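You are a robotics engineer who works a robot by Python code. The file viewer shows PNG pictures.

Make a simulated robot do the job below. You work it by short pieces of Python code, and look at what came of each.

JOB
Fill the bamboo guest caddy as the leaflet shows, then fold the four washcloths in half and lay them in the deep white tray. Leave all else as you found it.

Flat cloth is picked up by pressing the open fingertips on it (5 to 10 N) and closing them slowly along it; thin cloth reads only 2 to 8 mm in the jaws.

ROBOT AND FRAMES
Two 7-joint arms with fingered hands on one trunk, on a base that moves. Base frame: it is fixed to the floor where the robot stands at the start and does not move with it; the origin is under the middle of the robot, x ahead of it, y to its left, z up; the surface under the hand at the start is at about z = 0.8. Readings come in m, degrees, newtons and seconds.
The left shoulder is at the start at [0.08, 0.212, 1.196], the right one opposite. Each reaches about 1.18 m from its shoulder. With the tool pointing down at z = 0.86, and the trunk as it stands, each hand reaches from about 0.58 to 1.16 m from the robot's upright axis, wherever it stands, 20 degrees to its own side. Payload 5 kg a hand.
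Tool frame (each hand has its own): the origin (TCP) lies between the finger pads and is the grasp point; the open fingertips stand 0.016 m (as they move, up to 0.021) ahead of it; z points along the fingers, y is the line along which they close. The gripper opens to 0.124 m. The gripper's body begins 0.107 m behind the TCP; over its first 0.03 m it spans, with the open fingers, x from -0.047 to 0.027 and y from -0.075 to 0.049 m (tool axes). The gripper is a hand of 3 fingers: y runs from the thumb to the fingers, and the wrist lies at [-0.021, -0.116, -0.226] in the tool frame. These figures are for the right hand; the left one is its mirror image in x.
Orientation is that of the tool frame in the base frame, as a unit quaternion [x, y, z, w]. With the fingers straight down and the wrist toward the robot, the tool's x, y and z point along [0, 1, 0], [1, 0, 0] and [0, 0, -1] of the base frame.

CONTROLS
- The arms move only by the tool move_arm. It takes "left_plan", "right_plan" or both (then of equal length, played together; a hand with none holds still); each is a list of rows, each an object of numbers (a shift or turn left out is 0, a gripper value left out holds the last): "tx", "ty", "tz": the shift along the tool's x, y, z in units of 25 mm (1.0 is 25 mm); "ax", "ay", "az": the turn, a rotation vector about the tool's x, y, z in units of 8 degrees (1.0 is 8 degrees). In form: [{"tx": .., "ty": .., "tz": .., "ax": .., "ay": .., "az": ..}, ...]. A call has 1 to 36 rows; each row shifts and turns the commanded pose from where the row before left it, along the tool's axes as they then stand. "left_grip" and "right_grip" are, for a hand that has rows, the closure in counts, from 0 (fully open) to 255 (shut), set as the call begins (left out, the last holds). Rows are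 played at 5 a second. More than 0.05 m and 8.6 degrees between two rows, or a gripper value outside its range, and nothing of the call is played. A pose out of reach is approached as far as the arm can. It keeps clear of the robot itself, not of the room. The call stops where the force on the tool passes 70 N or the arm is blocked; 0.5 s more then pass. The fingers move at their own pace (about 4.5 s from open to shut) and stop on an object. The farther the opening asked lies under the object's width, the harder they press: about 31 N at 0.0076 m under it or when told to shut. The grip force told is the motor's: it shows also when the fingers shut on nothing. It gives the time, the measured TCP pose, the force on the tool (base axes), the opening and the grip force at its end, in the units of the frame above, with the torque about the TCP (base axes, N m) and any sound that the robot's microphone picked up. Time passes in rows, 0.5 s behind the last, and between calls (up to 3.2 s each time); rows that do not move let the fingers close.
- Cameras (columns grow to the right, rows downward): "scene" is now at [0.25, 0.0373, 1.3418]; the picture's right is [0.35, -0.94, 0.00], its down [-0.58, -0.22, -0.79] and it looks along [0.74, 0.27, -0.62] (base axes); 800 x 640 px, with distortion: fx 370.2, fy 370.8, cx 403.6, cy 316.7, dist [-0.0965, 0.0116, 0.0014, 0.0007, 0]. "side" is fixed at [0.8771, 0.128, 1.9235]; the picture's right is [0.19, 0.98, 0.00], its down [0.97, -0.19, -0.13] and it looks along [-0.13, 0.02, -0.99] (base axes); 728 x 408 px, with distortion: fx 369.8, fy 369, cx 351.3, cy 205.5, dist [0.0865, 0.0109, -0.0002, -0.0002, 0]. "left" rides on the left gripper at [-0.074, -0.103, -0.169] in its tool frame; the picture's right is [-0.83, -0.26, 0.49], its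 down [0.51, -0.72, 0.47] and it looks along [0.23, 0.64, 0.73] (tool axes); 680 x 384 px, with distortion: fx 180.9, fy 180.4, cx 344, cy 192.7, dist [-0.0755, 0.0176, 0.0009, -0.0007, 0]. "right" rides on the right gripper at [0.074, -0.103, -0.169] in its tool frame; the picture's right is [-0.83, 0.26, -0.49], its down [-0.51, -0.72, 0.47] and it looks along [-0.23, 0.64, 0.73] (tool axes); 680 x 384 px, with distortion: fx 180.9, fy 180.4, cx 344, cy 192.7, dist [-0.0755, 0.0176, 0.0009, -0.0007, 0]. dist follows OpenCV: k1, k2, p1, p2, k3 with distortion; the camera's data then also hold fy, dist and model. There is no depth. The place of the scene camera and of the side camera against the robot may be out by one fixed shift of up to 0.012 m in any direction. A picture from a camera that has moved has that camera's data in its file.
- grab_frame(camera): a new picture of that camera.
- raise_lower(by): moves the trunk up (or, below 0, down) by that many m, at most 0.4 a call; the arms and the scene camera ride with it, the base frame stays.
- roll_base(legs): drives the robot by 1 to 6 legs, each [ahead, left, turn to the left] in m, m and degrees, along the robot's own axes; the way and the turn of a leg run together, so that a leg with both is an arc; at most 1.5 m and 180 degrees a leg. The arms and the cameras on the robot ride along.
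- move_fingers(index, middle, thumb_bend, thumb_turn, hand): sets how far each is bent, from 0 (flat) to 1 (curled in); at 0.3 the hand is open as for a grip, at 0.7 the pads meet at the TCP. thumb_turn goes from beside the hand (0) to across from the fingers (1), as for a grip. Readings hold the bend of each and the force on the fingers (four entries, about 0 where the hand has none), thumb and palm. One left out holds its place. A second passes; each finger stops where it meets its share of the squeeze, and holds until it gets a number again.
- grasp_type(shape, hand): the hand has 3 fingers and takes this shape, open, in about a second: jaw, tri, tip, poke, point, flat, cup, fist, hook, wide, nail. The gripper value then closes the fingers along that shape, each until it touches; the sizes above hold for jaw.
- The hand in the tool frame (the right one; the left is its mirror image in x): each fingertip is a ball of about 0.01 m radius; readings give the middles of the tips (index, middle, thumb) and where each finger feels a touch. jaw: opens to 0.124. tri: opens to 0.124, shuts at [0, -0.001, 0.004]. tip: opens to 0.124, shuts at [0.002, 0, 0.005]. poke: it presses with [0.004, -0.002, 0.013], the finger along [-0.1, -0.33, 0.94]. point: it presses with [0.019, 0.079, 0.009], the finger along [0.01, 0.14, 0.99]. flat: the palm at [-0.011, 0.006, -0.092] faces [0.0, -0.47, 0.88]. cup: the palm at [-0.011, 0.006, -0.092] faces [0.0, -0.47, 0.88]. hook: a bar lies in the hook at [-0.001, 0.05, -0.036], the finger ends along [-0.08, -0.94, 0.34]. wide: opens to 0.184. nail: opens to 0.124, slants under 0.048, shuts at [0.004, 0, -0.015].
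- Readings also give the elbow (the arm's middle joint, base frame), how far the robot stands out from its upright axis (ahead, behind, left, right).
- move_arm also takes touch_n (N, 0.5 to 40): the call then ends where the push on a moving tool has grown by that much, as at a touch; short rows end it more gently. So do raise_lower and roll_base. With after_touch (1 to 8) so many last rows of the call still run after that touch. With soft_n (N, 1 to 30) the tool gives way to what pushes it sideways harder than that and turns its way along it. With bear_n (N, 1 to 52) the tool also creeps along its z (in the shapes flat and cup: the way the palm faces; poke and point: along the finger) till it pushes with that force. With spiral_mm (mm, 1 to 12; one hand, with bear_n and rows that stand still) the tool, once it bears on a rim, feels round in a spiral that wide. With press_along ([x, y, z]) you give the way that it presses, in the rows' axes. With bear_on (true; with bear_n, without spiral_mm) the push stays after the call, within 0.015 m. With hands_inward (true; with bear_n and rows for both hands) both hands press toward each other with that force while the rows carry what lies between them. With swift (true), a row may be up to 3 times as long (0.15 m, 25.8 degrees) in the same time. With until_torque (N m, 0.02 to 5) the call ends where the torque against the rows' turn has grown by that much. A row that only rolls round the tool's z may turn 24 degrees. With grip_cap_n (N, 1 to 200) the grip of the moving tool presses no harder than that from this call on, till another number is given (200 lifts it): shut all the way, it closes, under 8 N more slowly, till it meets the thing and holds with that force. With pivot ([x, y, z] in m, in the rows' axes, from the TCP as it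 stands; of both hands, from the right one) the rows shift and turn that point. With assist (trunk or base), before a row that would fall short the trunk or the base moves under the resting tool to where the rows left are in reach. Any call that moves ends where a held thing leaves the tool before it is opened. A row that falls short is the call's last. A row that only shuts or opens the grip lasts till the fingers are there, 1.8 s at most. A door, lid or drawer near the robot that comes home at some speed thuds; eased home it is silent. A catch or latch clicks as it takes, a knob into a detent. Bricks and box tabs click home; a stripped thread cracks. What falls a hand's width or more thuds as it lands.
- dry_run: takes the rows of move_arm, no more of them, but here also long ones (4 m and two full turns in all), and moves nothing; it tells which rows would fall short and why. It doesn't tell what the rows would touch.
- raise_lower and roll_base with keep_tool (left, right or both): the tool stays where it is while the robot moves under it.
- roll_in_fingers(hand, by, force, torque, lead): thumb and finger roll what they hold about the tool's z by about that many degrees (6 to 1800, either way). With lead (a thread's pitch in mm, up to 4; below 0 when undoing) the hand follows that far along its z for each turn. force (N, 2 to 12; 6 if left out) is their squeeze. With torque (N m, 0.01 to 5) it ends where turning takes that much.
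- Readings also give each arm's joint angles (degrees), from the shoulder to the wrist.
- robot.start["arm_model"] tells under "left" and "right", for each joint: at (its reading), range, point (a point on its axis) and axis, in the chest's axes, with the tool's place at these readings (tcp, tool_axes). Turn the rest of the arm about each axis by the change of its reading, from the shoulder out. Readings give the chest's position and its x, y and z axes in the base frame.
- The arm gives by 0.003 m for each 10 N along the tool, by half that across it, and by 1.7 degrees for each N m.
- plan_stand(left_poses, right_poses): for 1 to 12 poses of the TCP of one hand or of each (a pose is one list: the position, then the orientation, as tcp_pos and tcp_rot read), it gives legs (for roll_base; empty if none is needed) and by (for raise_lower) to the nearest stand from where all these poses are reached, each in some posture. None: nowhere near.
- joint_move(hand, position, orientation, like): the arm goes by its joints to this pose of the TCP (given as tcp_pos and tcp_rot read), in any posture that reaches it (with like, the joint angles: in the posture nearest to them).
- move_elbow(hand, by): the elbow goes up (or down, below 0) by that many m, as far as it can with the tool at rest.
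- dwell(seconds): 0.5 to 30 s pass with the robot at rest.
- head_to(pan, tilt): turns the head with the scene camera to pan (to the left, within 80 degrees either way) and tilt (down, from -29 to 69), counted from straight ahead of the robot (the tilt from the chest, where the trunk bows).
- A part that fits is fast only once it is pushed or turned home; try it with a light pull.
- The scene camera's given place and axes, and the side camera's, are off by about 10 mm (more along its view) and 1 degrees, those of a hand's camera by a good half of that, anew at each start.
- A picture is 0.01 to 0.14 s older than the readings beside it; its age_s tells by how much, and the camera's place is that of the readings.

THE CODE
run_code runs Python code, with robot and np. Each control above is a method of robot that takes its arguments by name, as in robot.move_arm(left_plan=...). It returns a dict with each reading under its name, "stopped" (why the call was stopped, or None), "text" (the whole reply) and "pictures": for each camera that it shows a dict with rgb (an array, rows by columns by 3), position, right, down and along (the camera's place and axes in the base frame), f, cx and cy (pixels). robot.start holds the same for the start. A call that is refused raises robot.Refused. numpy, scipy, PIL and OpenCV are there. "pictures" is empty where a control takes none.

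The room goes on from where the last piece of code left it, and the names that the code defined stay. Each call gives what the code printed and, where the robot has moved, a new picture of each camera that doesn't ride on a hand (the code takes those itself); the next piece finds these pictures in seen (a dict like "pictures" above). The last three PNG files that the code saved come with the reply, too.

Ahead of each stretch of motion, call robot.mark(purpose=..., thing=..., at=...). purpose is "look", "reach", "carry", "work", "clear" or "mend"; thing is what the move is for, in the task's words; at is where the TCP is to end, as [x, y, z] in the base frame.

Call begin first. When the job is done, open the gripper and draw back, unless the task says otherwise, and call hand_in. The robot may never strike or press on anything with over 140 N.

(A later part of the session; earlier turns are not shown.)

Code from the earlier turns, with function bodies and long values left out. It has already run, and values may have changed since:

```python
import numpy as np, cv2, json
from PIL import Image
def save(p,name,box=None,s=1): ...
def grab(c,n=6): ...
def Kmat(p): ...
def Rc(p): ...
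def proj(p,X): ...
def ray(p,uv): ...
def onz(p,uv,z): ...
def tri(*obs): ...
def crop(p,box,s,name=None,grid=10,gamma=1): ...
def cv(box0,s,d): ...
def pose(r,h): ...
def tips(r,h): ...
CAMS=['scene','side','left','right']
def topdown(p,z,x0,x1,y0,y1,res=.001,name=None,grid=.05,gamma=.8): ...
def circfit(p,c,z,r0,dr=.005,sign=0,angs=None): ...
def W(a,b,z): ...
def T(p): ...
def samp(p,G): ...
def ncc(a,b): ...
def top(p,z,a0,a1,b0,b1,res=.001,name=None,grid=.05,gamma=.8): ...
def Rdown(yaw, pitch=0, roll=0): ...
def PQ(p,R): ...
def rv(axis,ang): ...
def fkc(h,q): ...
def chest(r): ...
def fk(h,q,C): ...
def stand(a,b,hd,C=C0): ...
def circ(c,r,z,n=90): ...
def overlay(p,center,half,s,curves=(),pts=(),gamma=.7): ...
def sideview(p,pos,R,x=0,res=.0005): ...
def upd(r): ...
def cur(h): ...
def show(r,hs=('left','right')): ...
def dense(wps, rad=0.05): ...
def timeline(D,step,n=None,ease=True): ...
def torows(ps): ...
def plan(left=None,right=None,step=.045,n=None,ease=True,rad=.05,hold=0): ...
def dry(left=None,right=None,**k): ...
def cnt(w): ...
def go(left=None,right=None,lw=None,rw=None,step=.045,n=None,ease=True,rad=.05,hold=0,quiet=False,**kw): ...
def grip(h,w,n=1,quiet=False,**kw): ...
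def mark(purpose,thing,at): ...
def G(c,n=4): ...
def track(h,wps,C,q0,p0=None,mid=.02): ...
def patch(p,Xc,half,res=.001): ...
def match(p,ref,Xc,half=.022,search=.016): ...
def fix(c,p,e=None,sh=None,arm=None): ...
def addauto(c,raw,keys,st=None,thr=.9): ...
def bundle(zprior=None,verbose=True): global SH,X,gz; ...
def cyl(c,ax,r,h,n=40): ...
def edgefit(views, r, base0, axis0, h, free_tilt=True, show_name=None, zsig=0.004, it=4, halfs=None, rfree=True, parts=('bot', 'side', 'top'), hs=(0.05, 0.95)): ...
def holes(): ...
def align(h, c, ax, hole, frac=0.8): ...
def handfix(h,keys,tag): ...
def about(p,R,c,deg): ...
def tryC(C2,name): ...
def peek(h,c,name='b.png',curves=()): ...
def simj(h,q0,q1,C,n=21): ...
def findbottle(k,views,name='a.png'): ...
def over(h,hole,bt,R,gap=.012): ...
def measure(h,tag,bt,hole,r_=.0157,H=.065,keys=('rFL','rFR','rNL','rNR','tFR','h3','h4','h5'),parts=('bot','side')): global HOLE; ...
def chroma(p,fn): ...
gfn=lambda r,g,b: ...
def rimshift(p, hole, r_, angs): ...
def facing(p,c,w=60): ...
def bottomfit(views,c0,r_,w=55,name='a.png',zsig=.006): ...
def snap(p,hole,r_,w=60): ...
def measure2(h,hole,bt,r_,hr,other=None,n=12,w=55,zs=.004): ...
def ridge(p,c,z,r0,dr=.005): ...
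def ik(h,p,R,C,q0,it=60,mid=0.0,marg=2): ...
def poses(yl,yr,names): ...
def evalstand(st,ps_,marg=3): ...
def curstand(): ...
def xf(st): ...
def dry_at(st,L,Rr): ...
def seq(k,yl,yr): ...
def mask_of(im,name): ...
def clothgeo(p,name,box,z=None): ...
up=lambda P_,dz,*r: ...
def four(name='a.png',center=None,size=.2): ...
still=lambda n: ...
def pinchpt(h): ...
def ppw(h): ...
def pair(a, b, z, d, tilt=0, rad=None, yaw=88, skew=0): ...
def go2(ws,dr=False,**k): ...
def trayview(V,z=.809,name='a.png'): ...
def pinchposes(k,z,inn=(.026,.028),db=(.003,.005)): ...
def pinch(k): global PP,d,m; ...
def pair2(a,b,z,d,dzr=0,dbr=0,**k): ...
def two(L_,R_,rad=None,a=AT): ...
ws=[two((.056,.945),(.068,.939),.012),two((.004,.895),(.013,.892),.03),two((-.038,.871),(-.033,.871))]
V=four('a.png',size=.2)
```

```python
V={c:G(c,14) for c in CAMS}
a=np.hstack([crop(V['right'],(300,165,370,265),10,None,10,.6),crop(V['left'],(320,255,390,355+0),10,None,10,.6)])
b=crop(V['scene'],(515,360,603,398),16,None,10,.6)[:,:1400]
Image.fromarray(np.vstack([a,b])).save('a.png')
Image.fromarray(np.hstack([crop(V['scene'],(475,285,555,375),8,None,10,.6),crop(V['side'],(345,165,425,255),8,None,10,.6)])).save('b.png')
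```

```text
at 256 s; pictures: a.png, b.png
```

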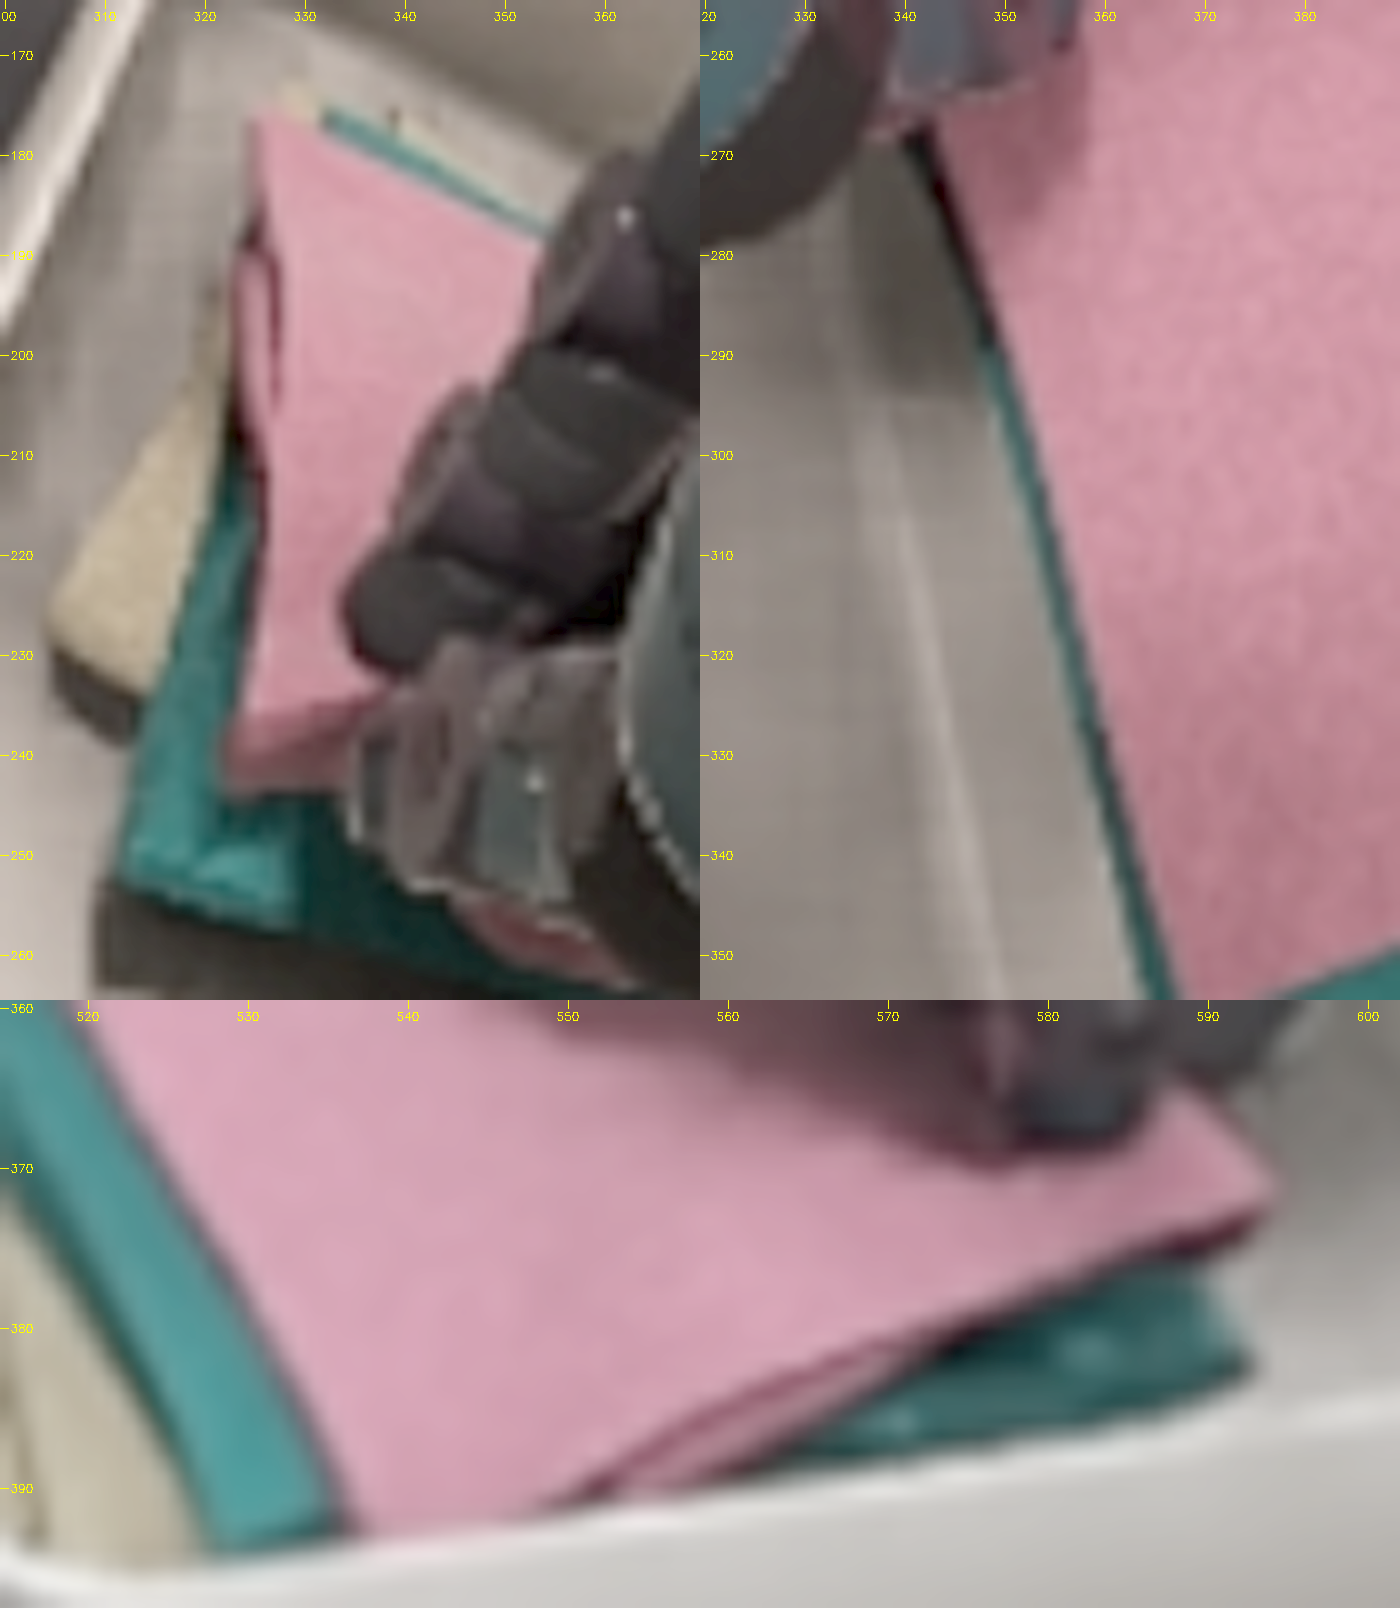

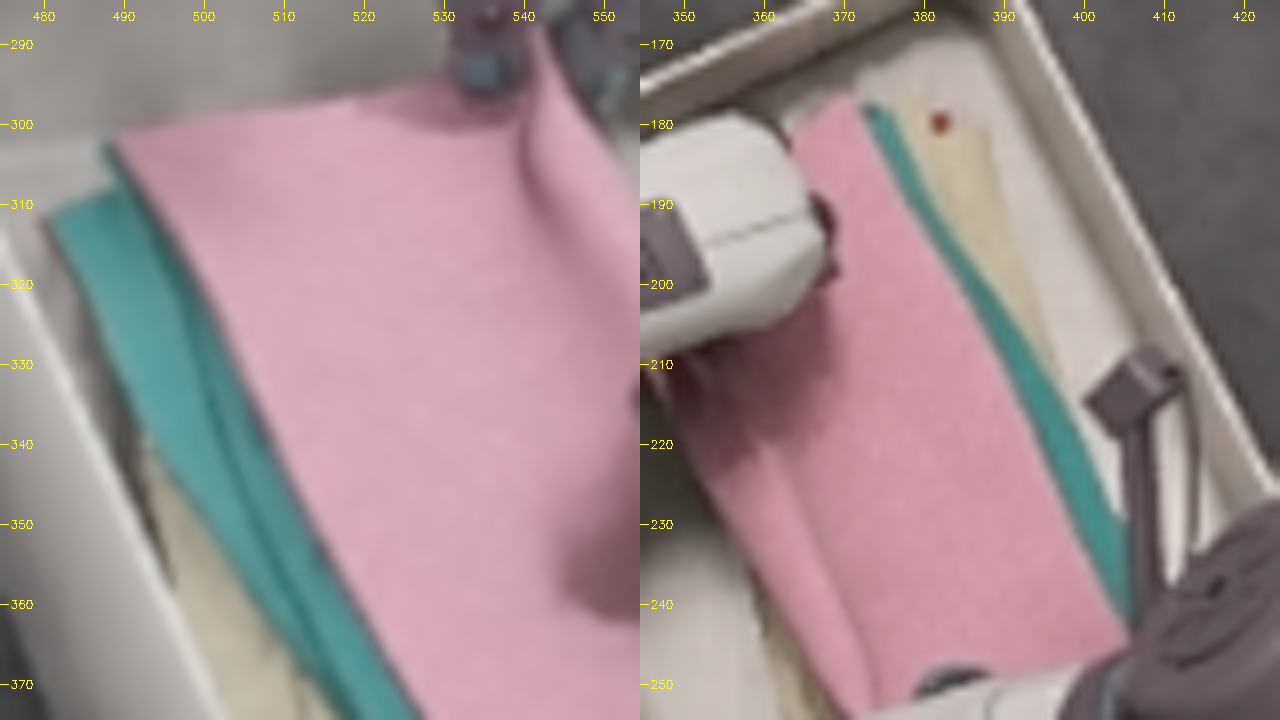

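```python
print(T(onz(V['right'],(325,176.5),.842)),T(onz(V['right'],(323.5,190),.839)))
for nm,a_,b_ in [('near top',('side',(371,175.5)),('right',(325,176.5))),('far top',('scene',(488.5,301.5)),('left',(368.5,357)))]:
    X,e=tri((V[a_[0]],a_[1]),(V[b_[0]],b_[1]));print(nm,T(X),e)
g=cv2.cvtColor(crop(V['left'],(330,230,600,384),5,None,0,1),cv2.COLOR_RGB2GRAY).astype(float)
g=cv2.GaussianBlur(g,(0,0),4); lo,hi=np.percentile(g[150:500,200:1000],[1,99])
Image.fromarray(np.clip((g-lo+10)/(hi-lo+15)*255,0,255).astype(np.uint8)).save('a.png')
```

```text
[0.697  0.0444 0.842 ] [0.7028 0.0224 0.839 ]
near top [0.6959 0.0459 0.8413] [0.0015, 0.0015]
far top [0.9442 0.0536 0.8449] [0.0009, 0.0009]
at 256 s; pictures: a.png
```

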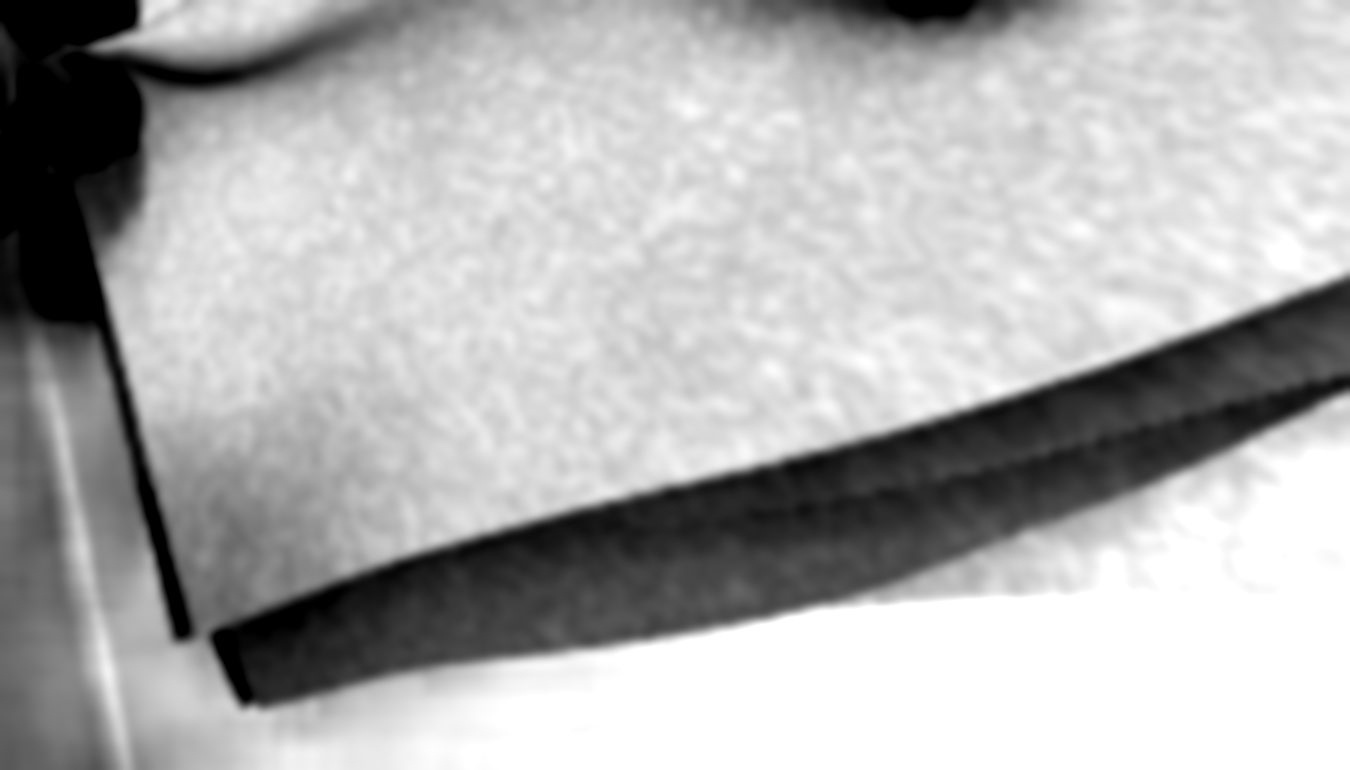

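```python
mark('clear','pink washcloth',cur('left')[0]+[0,0,.15])
L=cur('left');Rr=cur('right')
r=go(left=[up(L,.004)],right=[up(Rr,.003)],lw=.03,rw=.03,n=2,hold=2)
V=four('a.png',size=.2); trayview(V,.842,'b.png')
```

```text
t 256.7 stopped: None
left T [ 0.9313 -0.0621  0.8753] yaw -87.9 z [ 0.001 -0.026 -1.   ] F [0.  0.1 0.1] w 0.0297 g 0.0 ff [0.0, 0.0, 0.0, 0.0, 0.1, 0.0] q [ 95   9 -51  59  69 -70 -30] elb [0.7  0.42 1.02]
right T [ 0.7371 -0.0414  0.8805] yaw 87.8 z [ 0.003  0.024 -1.   ] F [ 0.4  0.4 -0.1] w 0.0283 g 0.1 ff [0.0, 0.0, 0.0, 0.0, 0.1, 0.0] q [102  44 -73  86 113 -80 -72] elb [ 0.32 -0.27  1.09]
  > left joints allow a turn about the tool's z of: [40.0, -150.0]
  > right joints allow a turn about the tool's z of: [220.0, -110.0]
at 257 s; pictures: scene, side, a.png, b.png
```

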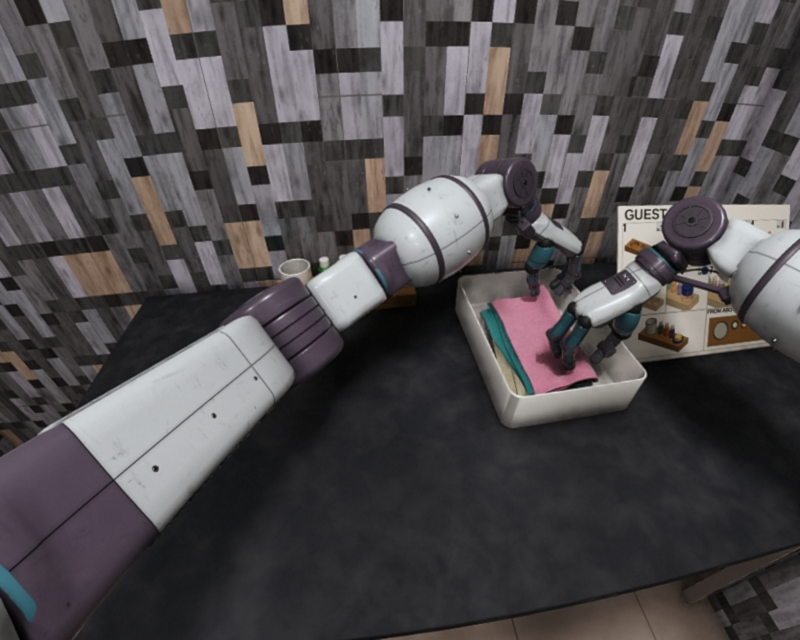

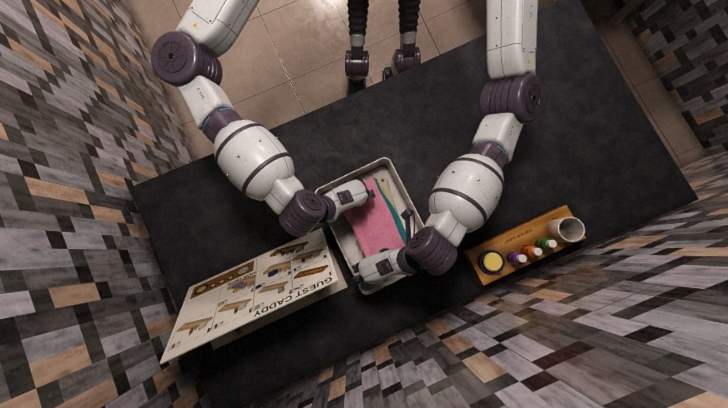

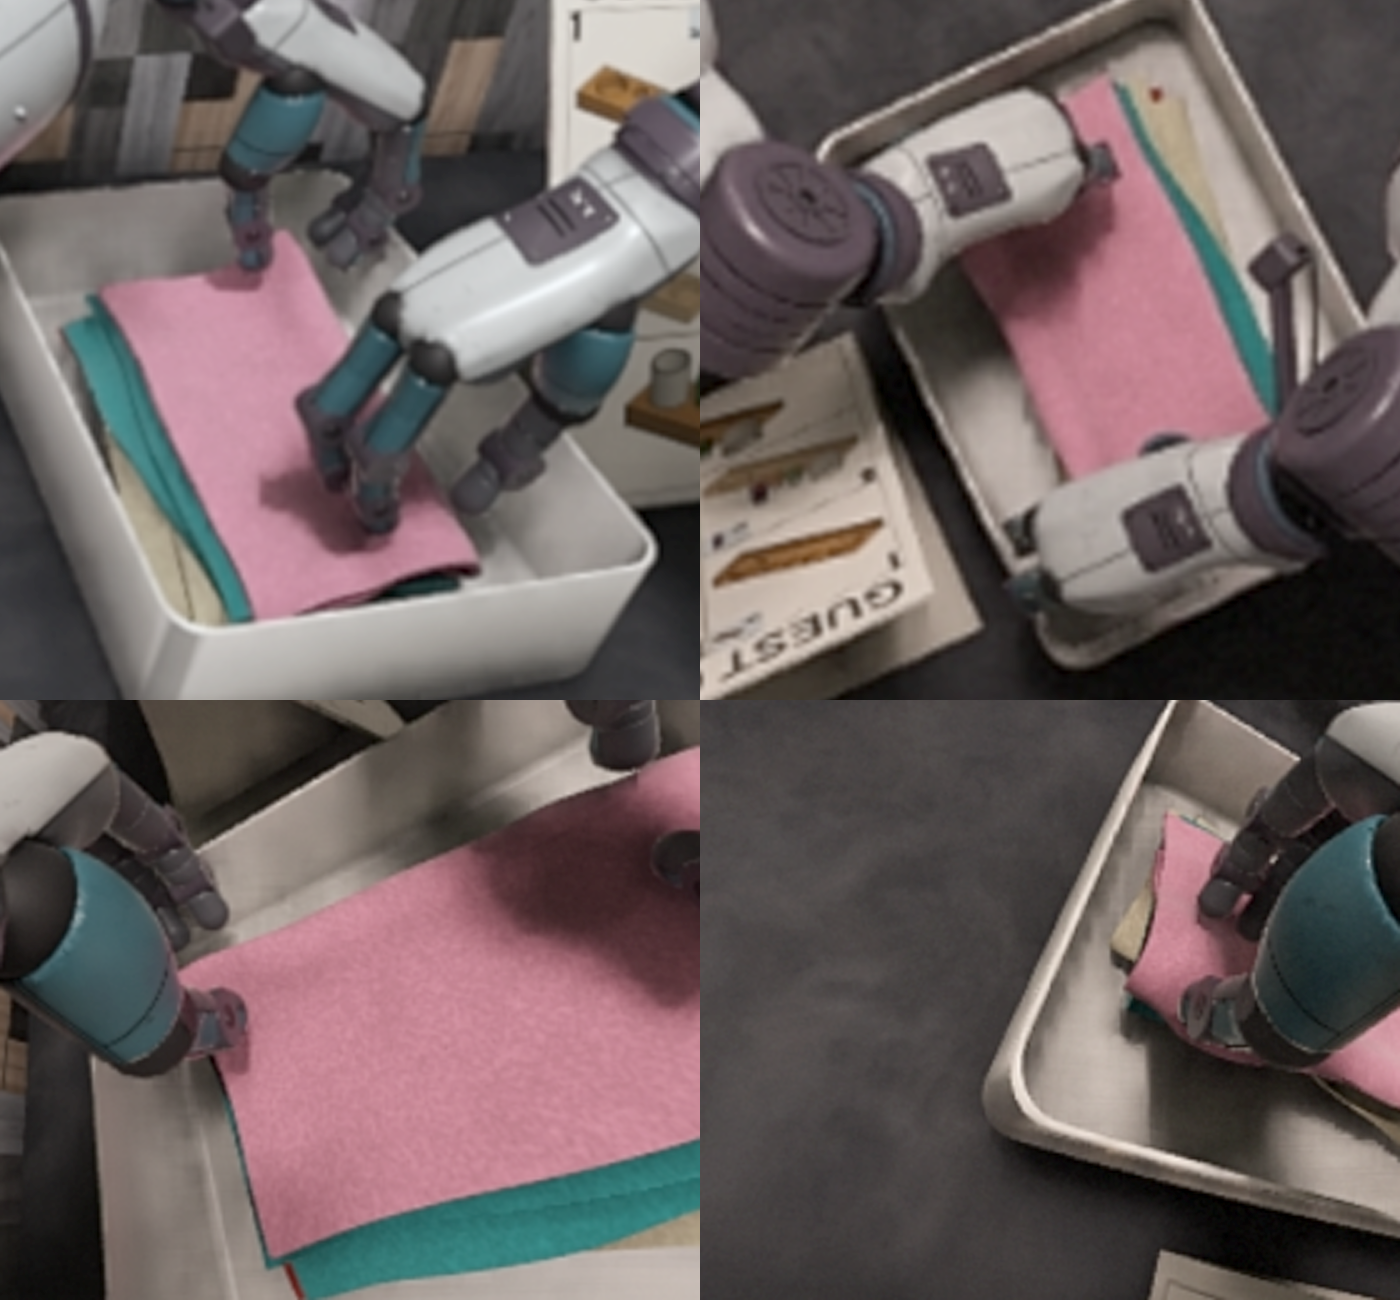

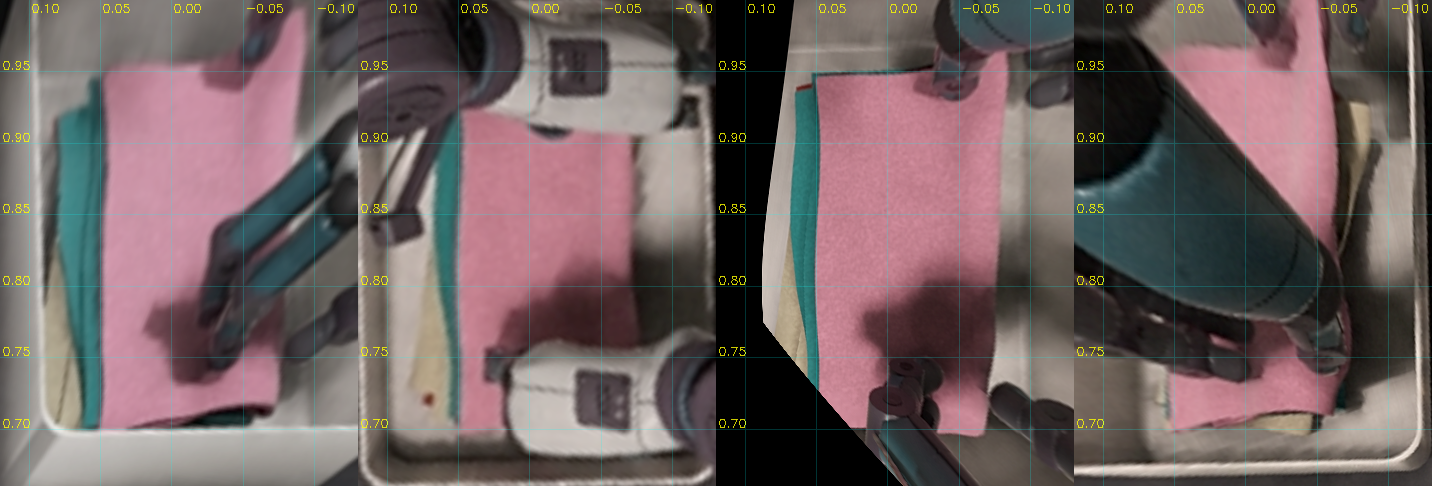

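```python
cl,cr=cur('left'),cur('right')
wl=[(W(.93,-.045,1.0),cl[1],.05),(W(.80,.38,1.06),cl[1])]
wr=[(W(.735,-.04,1.0),cr[1],.05),(W(.56,-.08,1.05),cr[1])]
mark('clear','pink washcloth',wl[-1][0])
_=dry(left=wl,right=wr)
r=go(left=wl,right=wr,lw=.124,rw=.124,step=.04)
V={c:G(c,10) for c in CAMS}
Image.fromarray(np.hstack([top(V[c],.842,.66,1.0,-.13,.12,.0005,grid=.05,gamma=.8) for c in('side','scene')])).save('a.png')
Image.fromarray(np.hstack([crop(V['scene'],(440,250,660,440),4,None,0,.7),crop(V['side'],(300,135,450,325),4,None,0,.7)])).save('b.png')
Image.fromarray(np.vstack([crop(V['scene'],(260,235,430,330),7,None,0,.7),crop(V['scene'],(615,200,785,365),7,None,0,.8)])).save('c.png')
```

```text
dry 15 rows: every row is in reach
left fingertips at the last pose, as now bent (base frame): [[0.682, 0.54, 1.056], [0.706, 0.547, 1.056], [0.676, 0.592, 1.055]]
right fingertips at the last pose, as now bent (base frame): [[0.55, 0.083, 1.046], [0.572, 0.087, 1.046], [0.568, 0.035, 1.046]]
t 260.5 stopped: None
left T [0.8023 0.3806 1.0595] yaw -88.0 z [-0.003 -0.024 -1.   ] F [-0.1  0.1 -0.1] w 0.1182 g 0.1 ff [0.1, 0.0, 0.0, 0.0, 0.0, 0.0] q [ 80  60 -28 115  96 -85 -19] elb [0.63 0.83 1.06]
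right T [ 0.5605 -0.0811  1.0504] yaw 87.6 z [ 0.002  0.03  -1.   ] F [ 0.4 -0.2 -0.2] w 0.1215 g 0.0 ff [0.0, 0.0, 0.0, 0.0, 0.1, 0.0] q [109  65 -66 110 125 -87 -63] elb [ 0.16 -0.32  1.17]
  > left joints allow a turn about the tool's z of: [160.0, -190.0]
  > right joints allow a turn about the tool's z of: [220.0, -120.0]
at 261 s; pictures: scene, side, a.png, b.png, c.png
```

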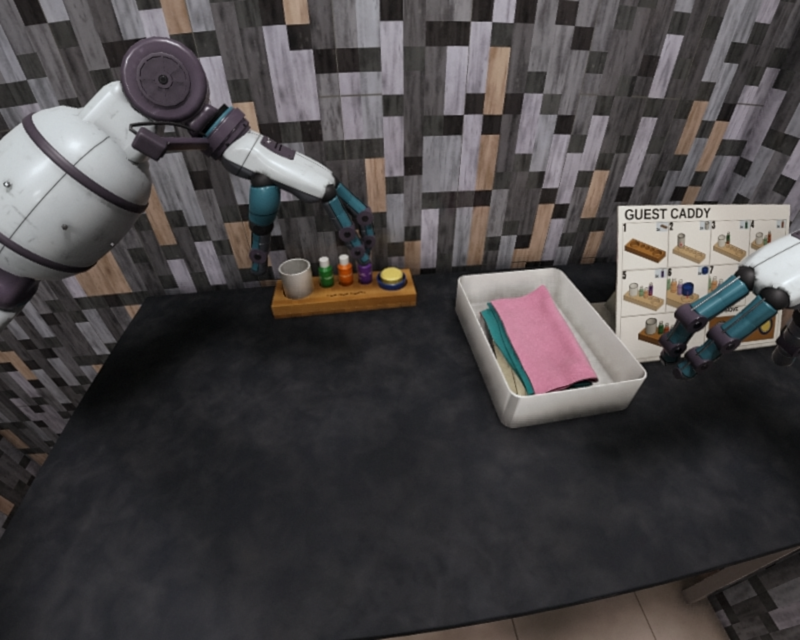

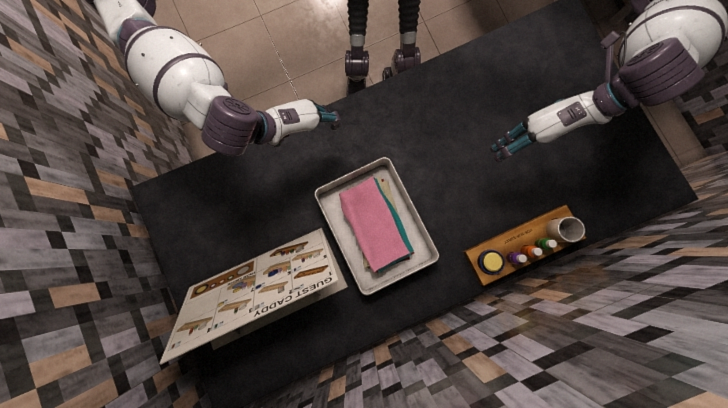

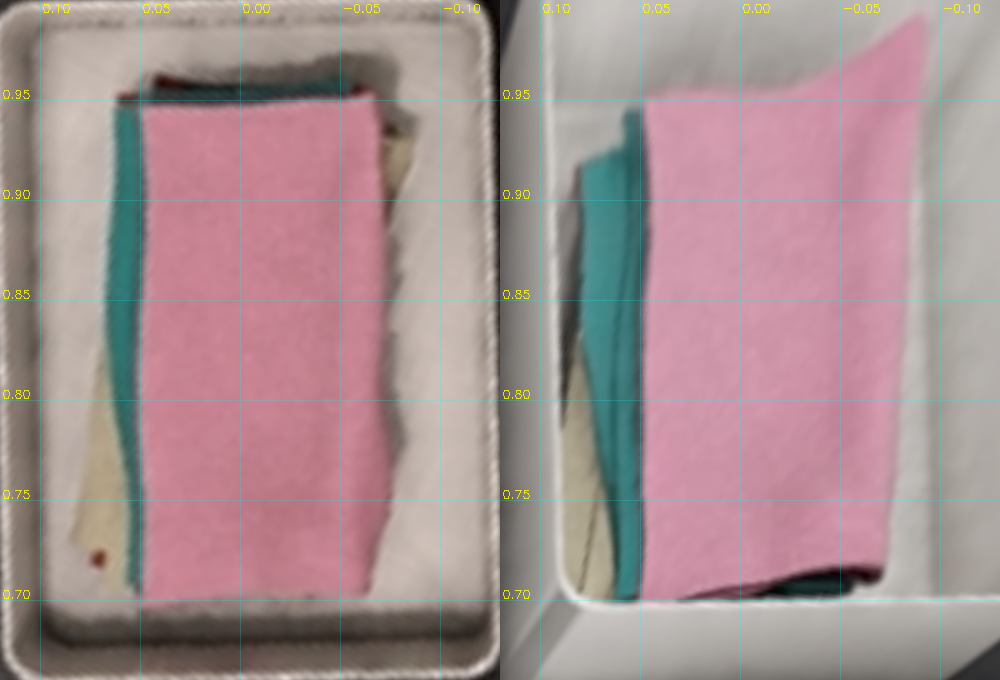

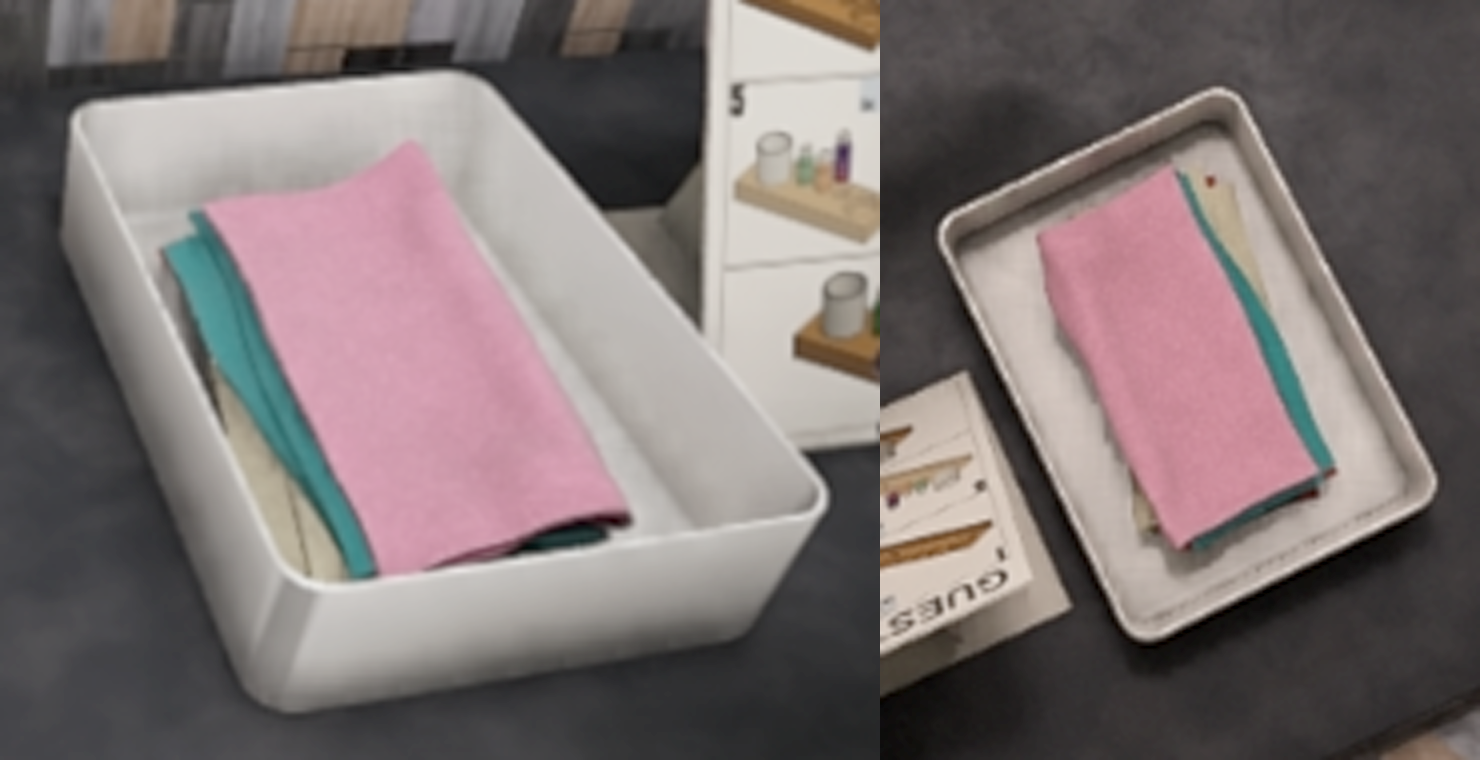

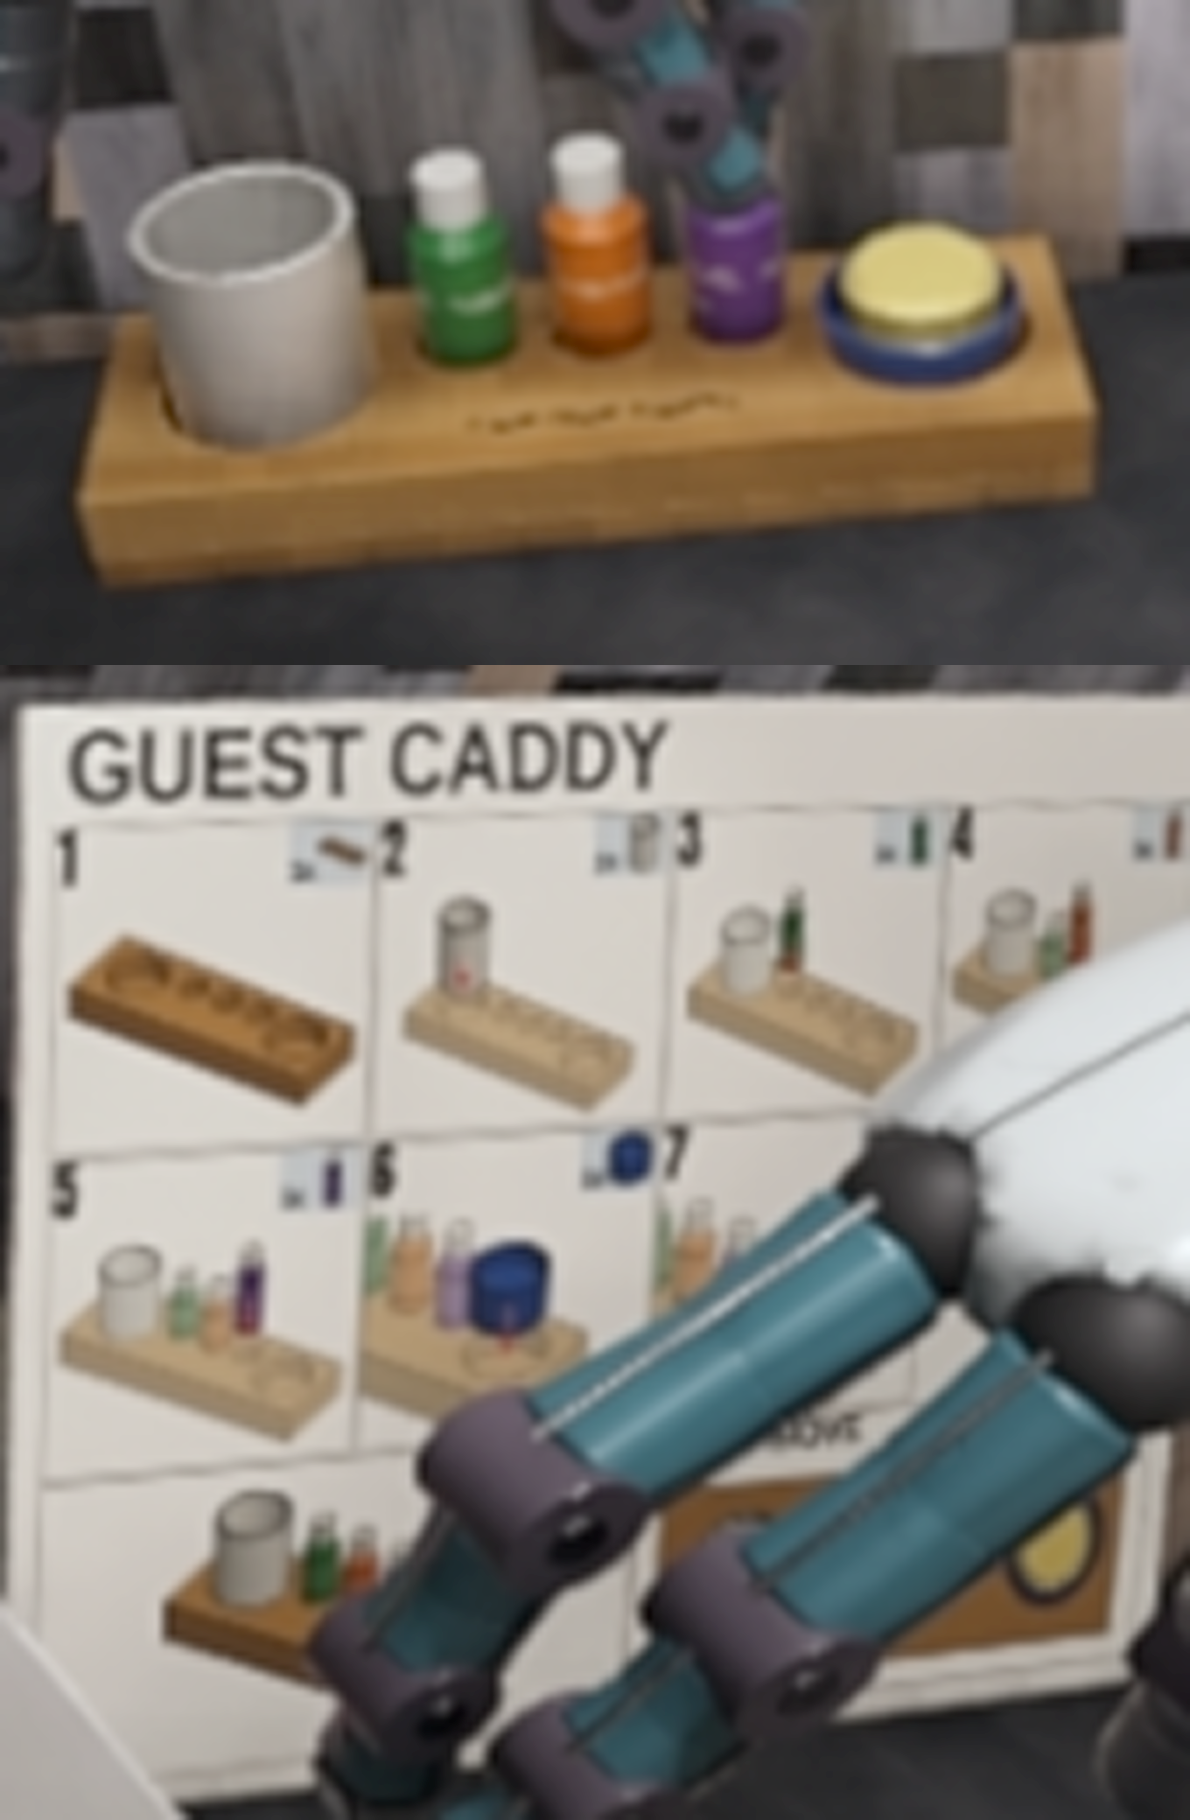

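```python
for nm,a_,b_ in [('pink far fold',(543,285.5),(375.5,272)),('pink far free',(491.3,301),(409.5,252.5)),('pink near fold',(598,380),(339.3,194)),('rim far left',(459,277),(438.5,257))]:
    X,e=tri((V['scene'],a_),(V['side'],b_));print(nm,T(X),e)
s0=robot.start['pictures']['side']['rgb']; s1=V['side']['rgb']
Image.fromarray(np.vstack([crop(s0,(140,100,640,390),2.4,None,0,.7),crop((s0*.5+s1*.5).astype(np.uint8),(140,100,640,390),2.4,None,0,.7)])).save('a.png')
Image.fromarray(np.vstack([crop(V['left'],(200,60,480,220),4,None,0,.7),crop(V['right'],(280,150,560,330),4,None,0,.7)])).save('b.png')
```

```text
pink far fold [ 0.9531 -0.0652  0.8704] [0.002, 0.002]
pink far free [0.9462 0.0487 0.8451] [0.0013, 0.0013]
pink near fold [ 0.7059 -0.0638  0.8494] [0.0015, 0.0015]
rim far left [0.9887 0.1114 0.8831] [0.0003, 0.0003]
at 261 s; pictures: a.png, b.png
```

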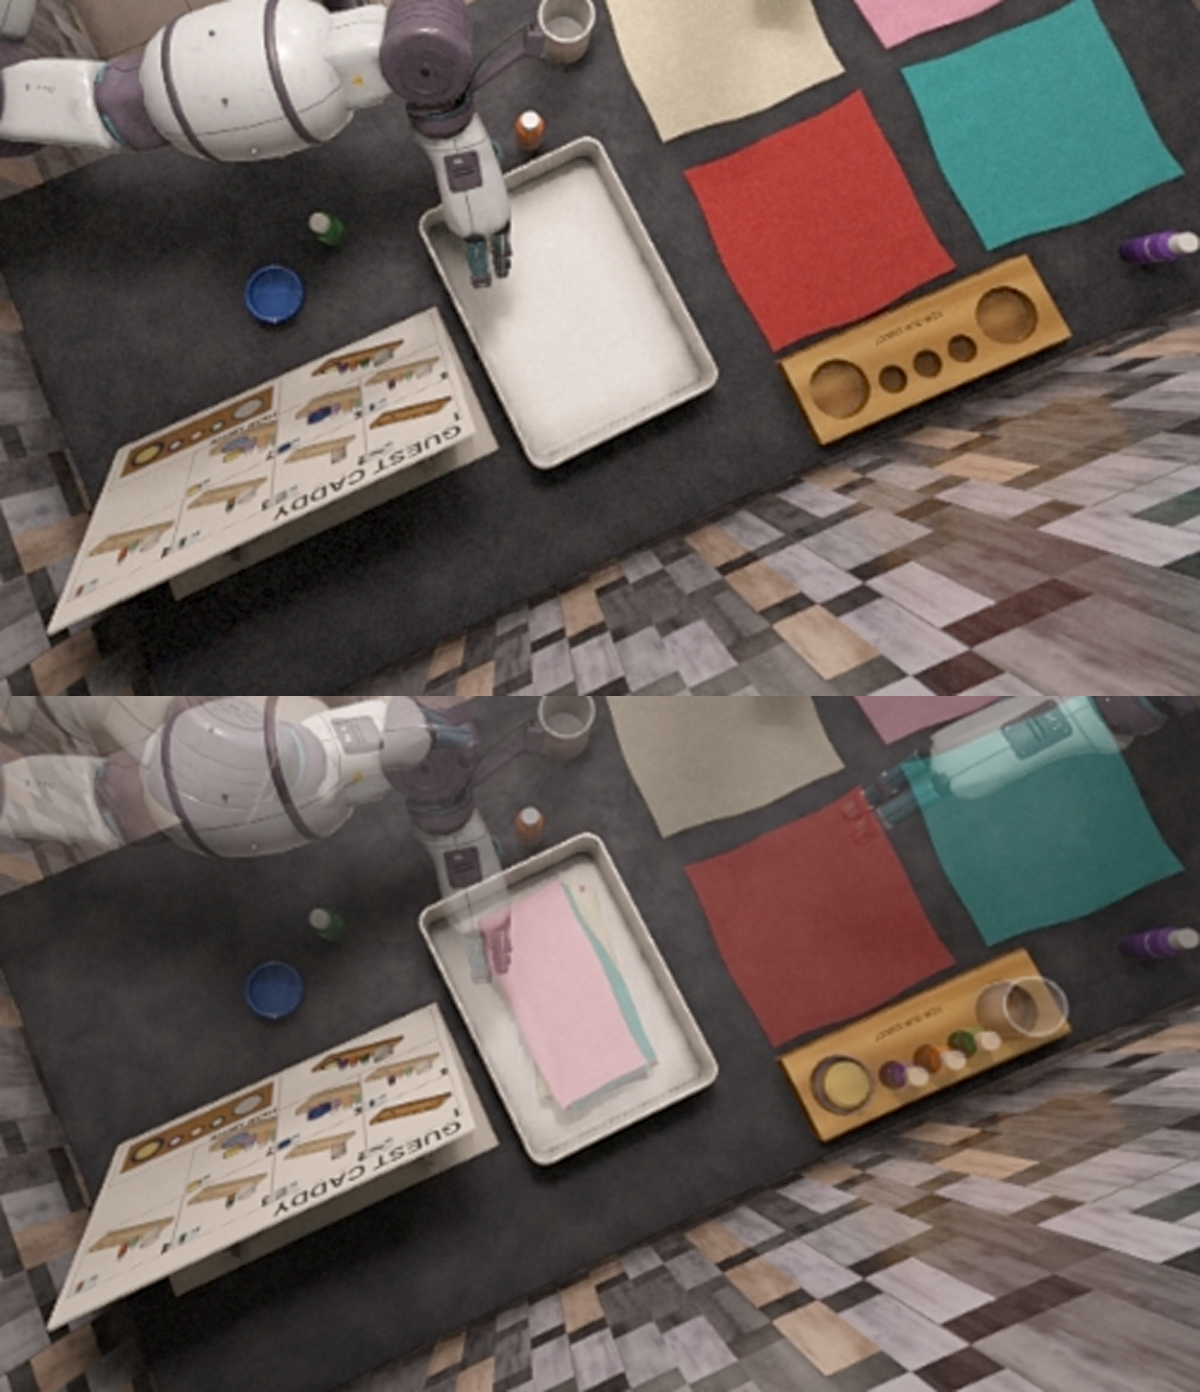

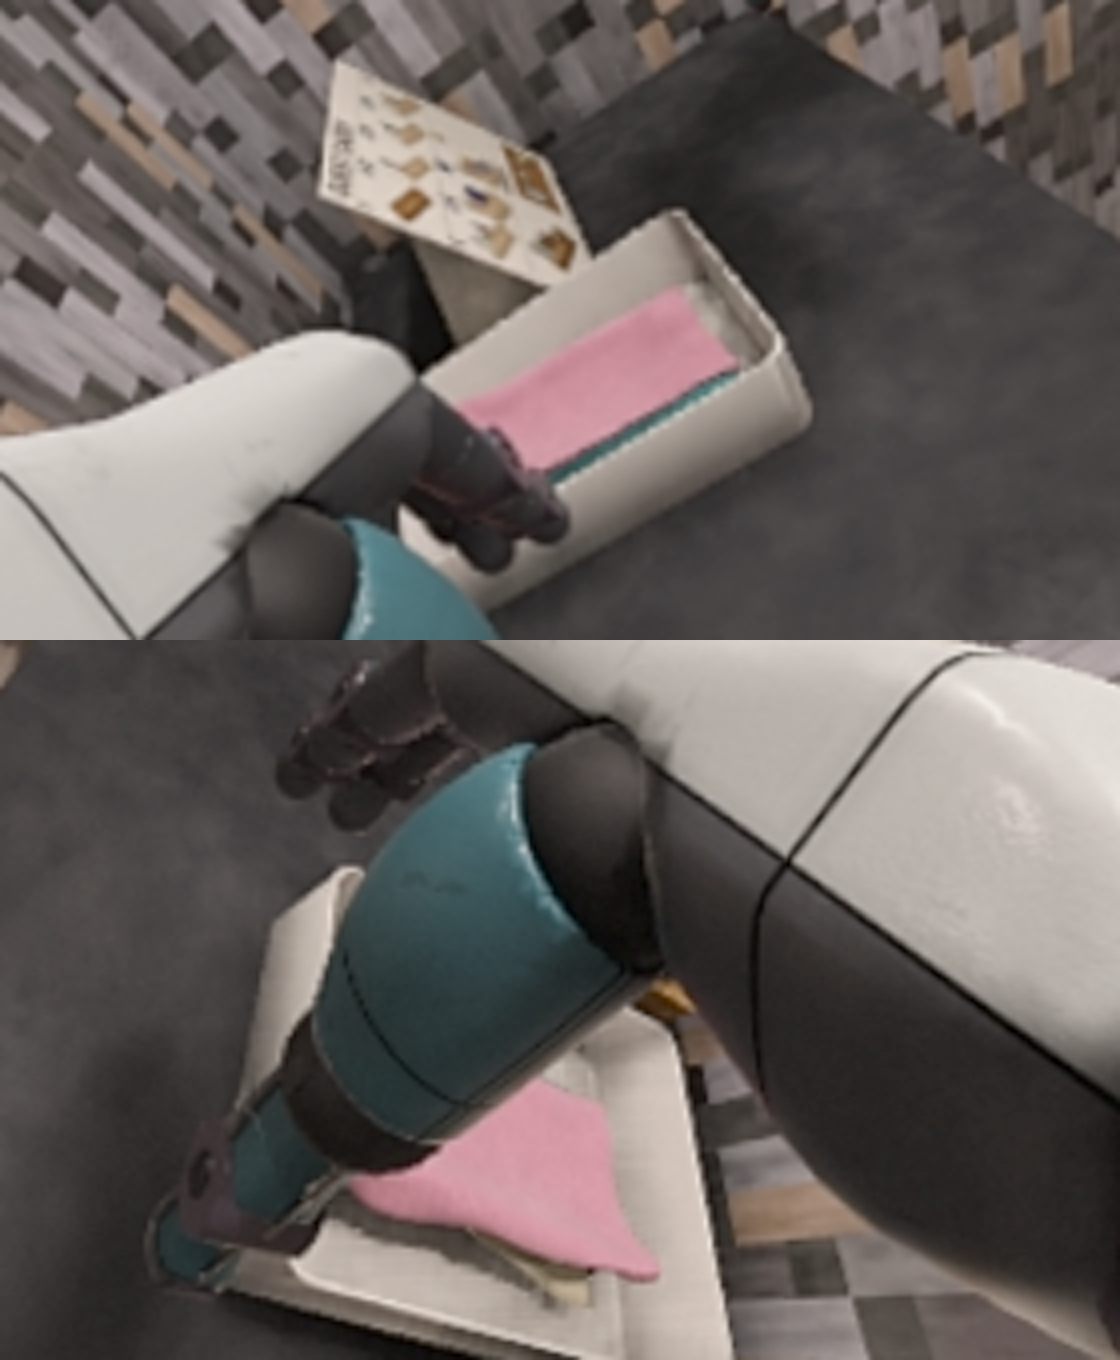

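Request:
hand_in()

```text
Handed in.
```

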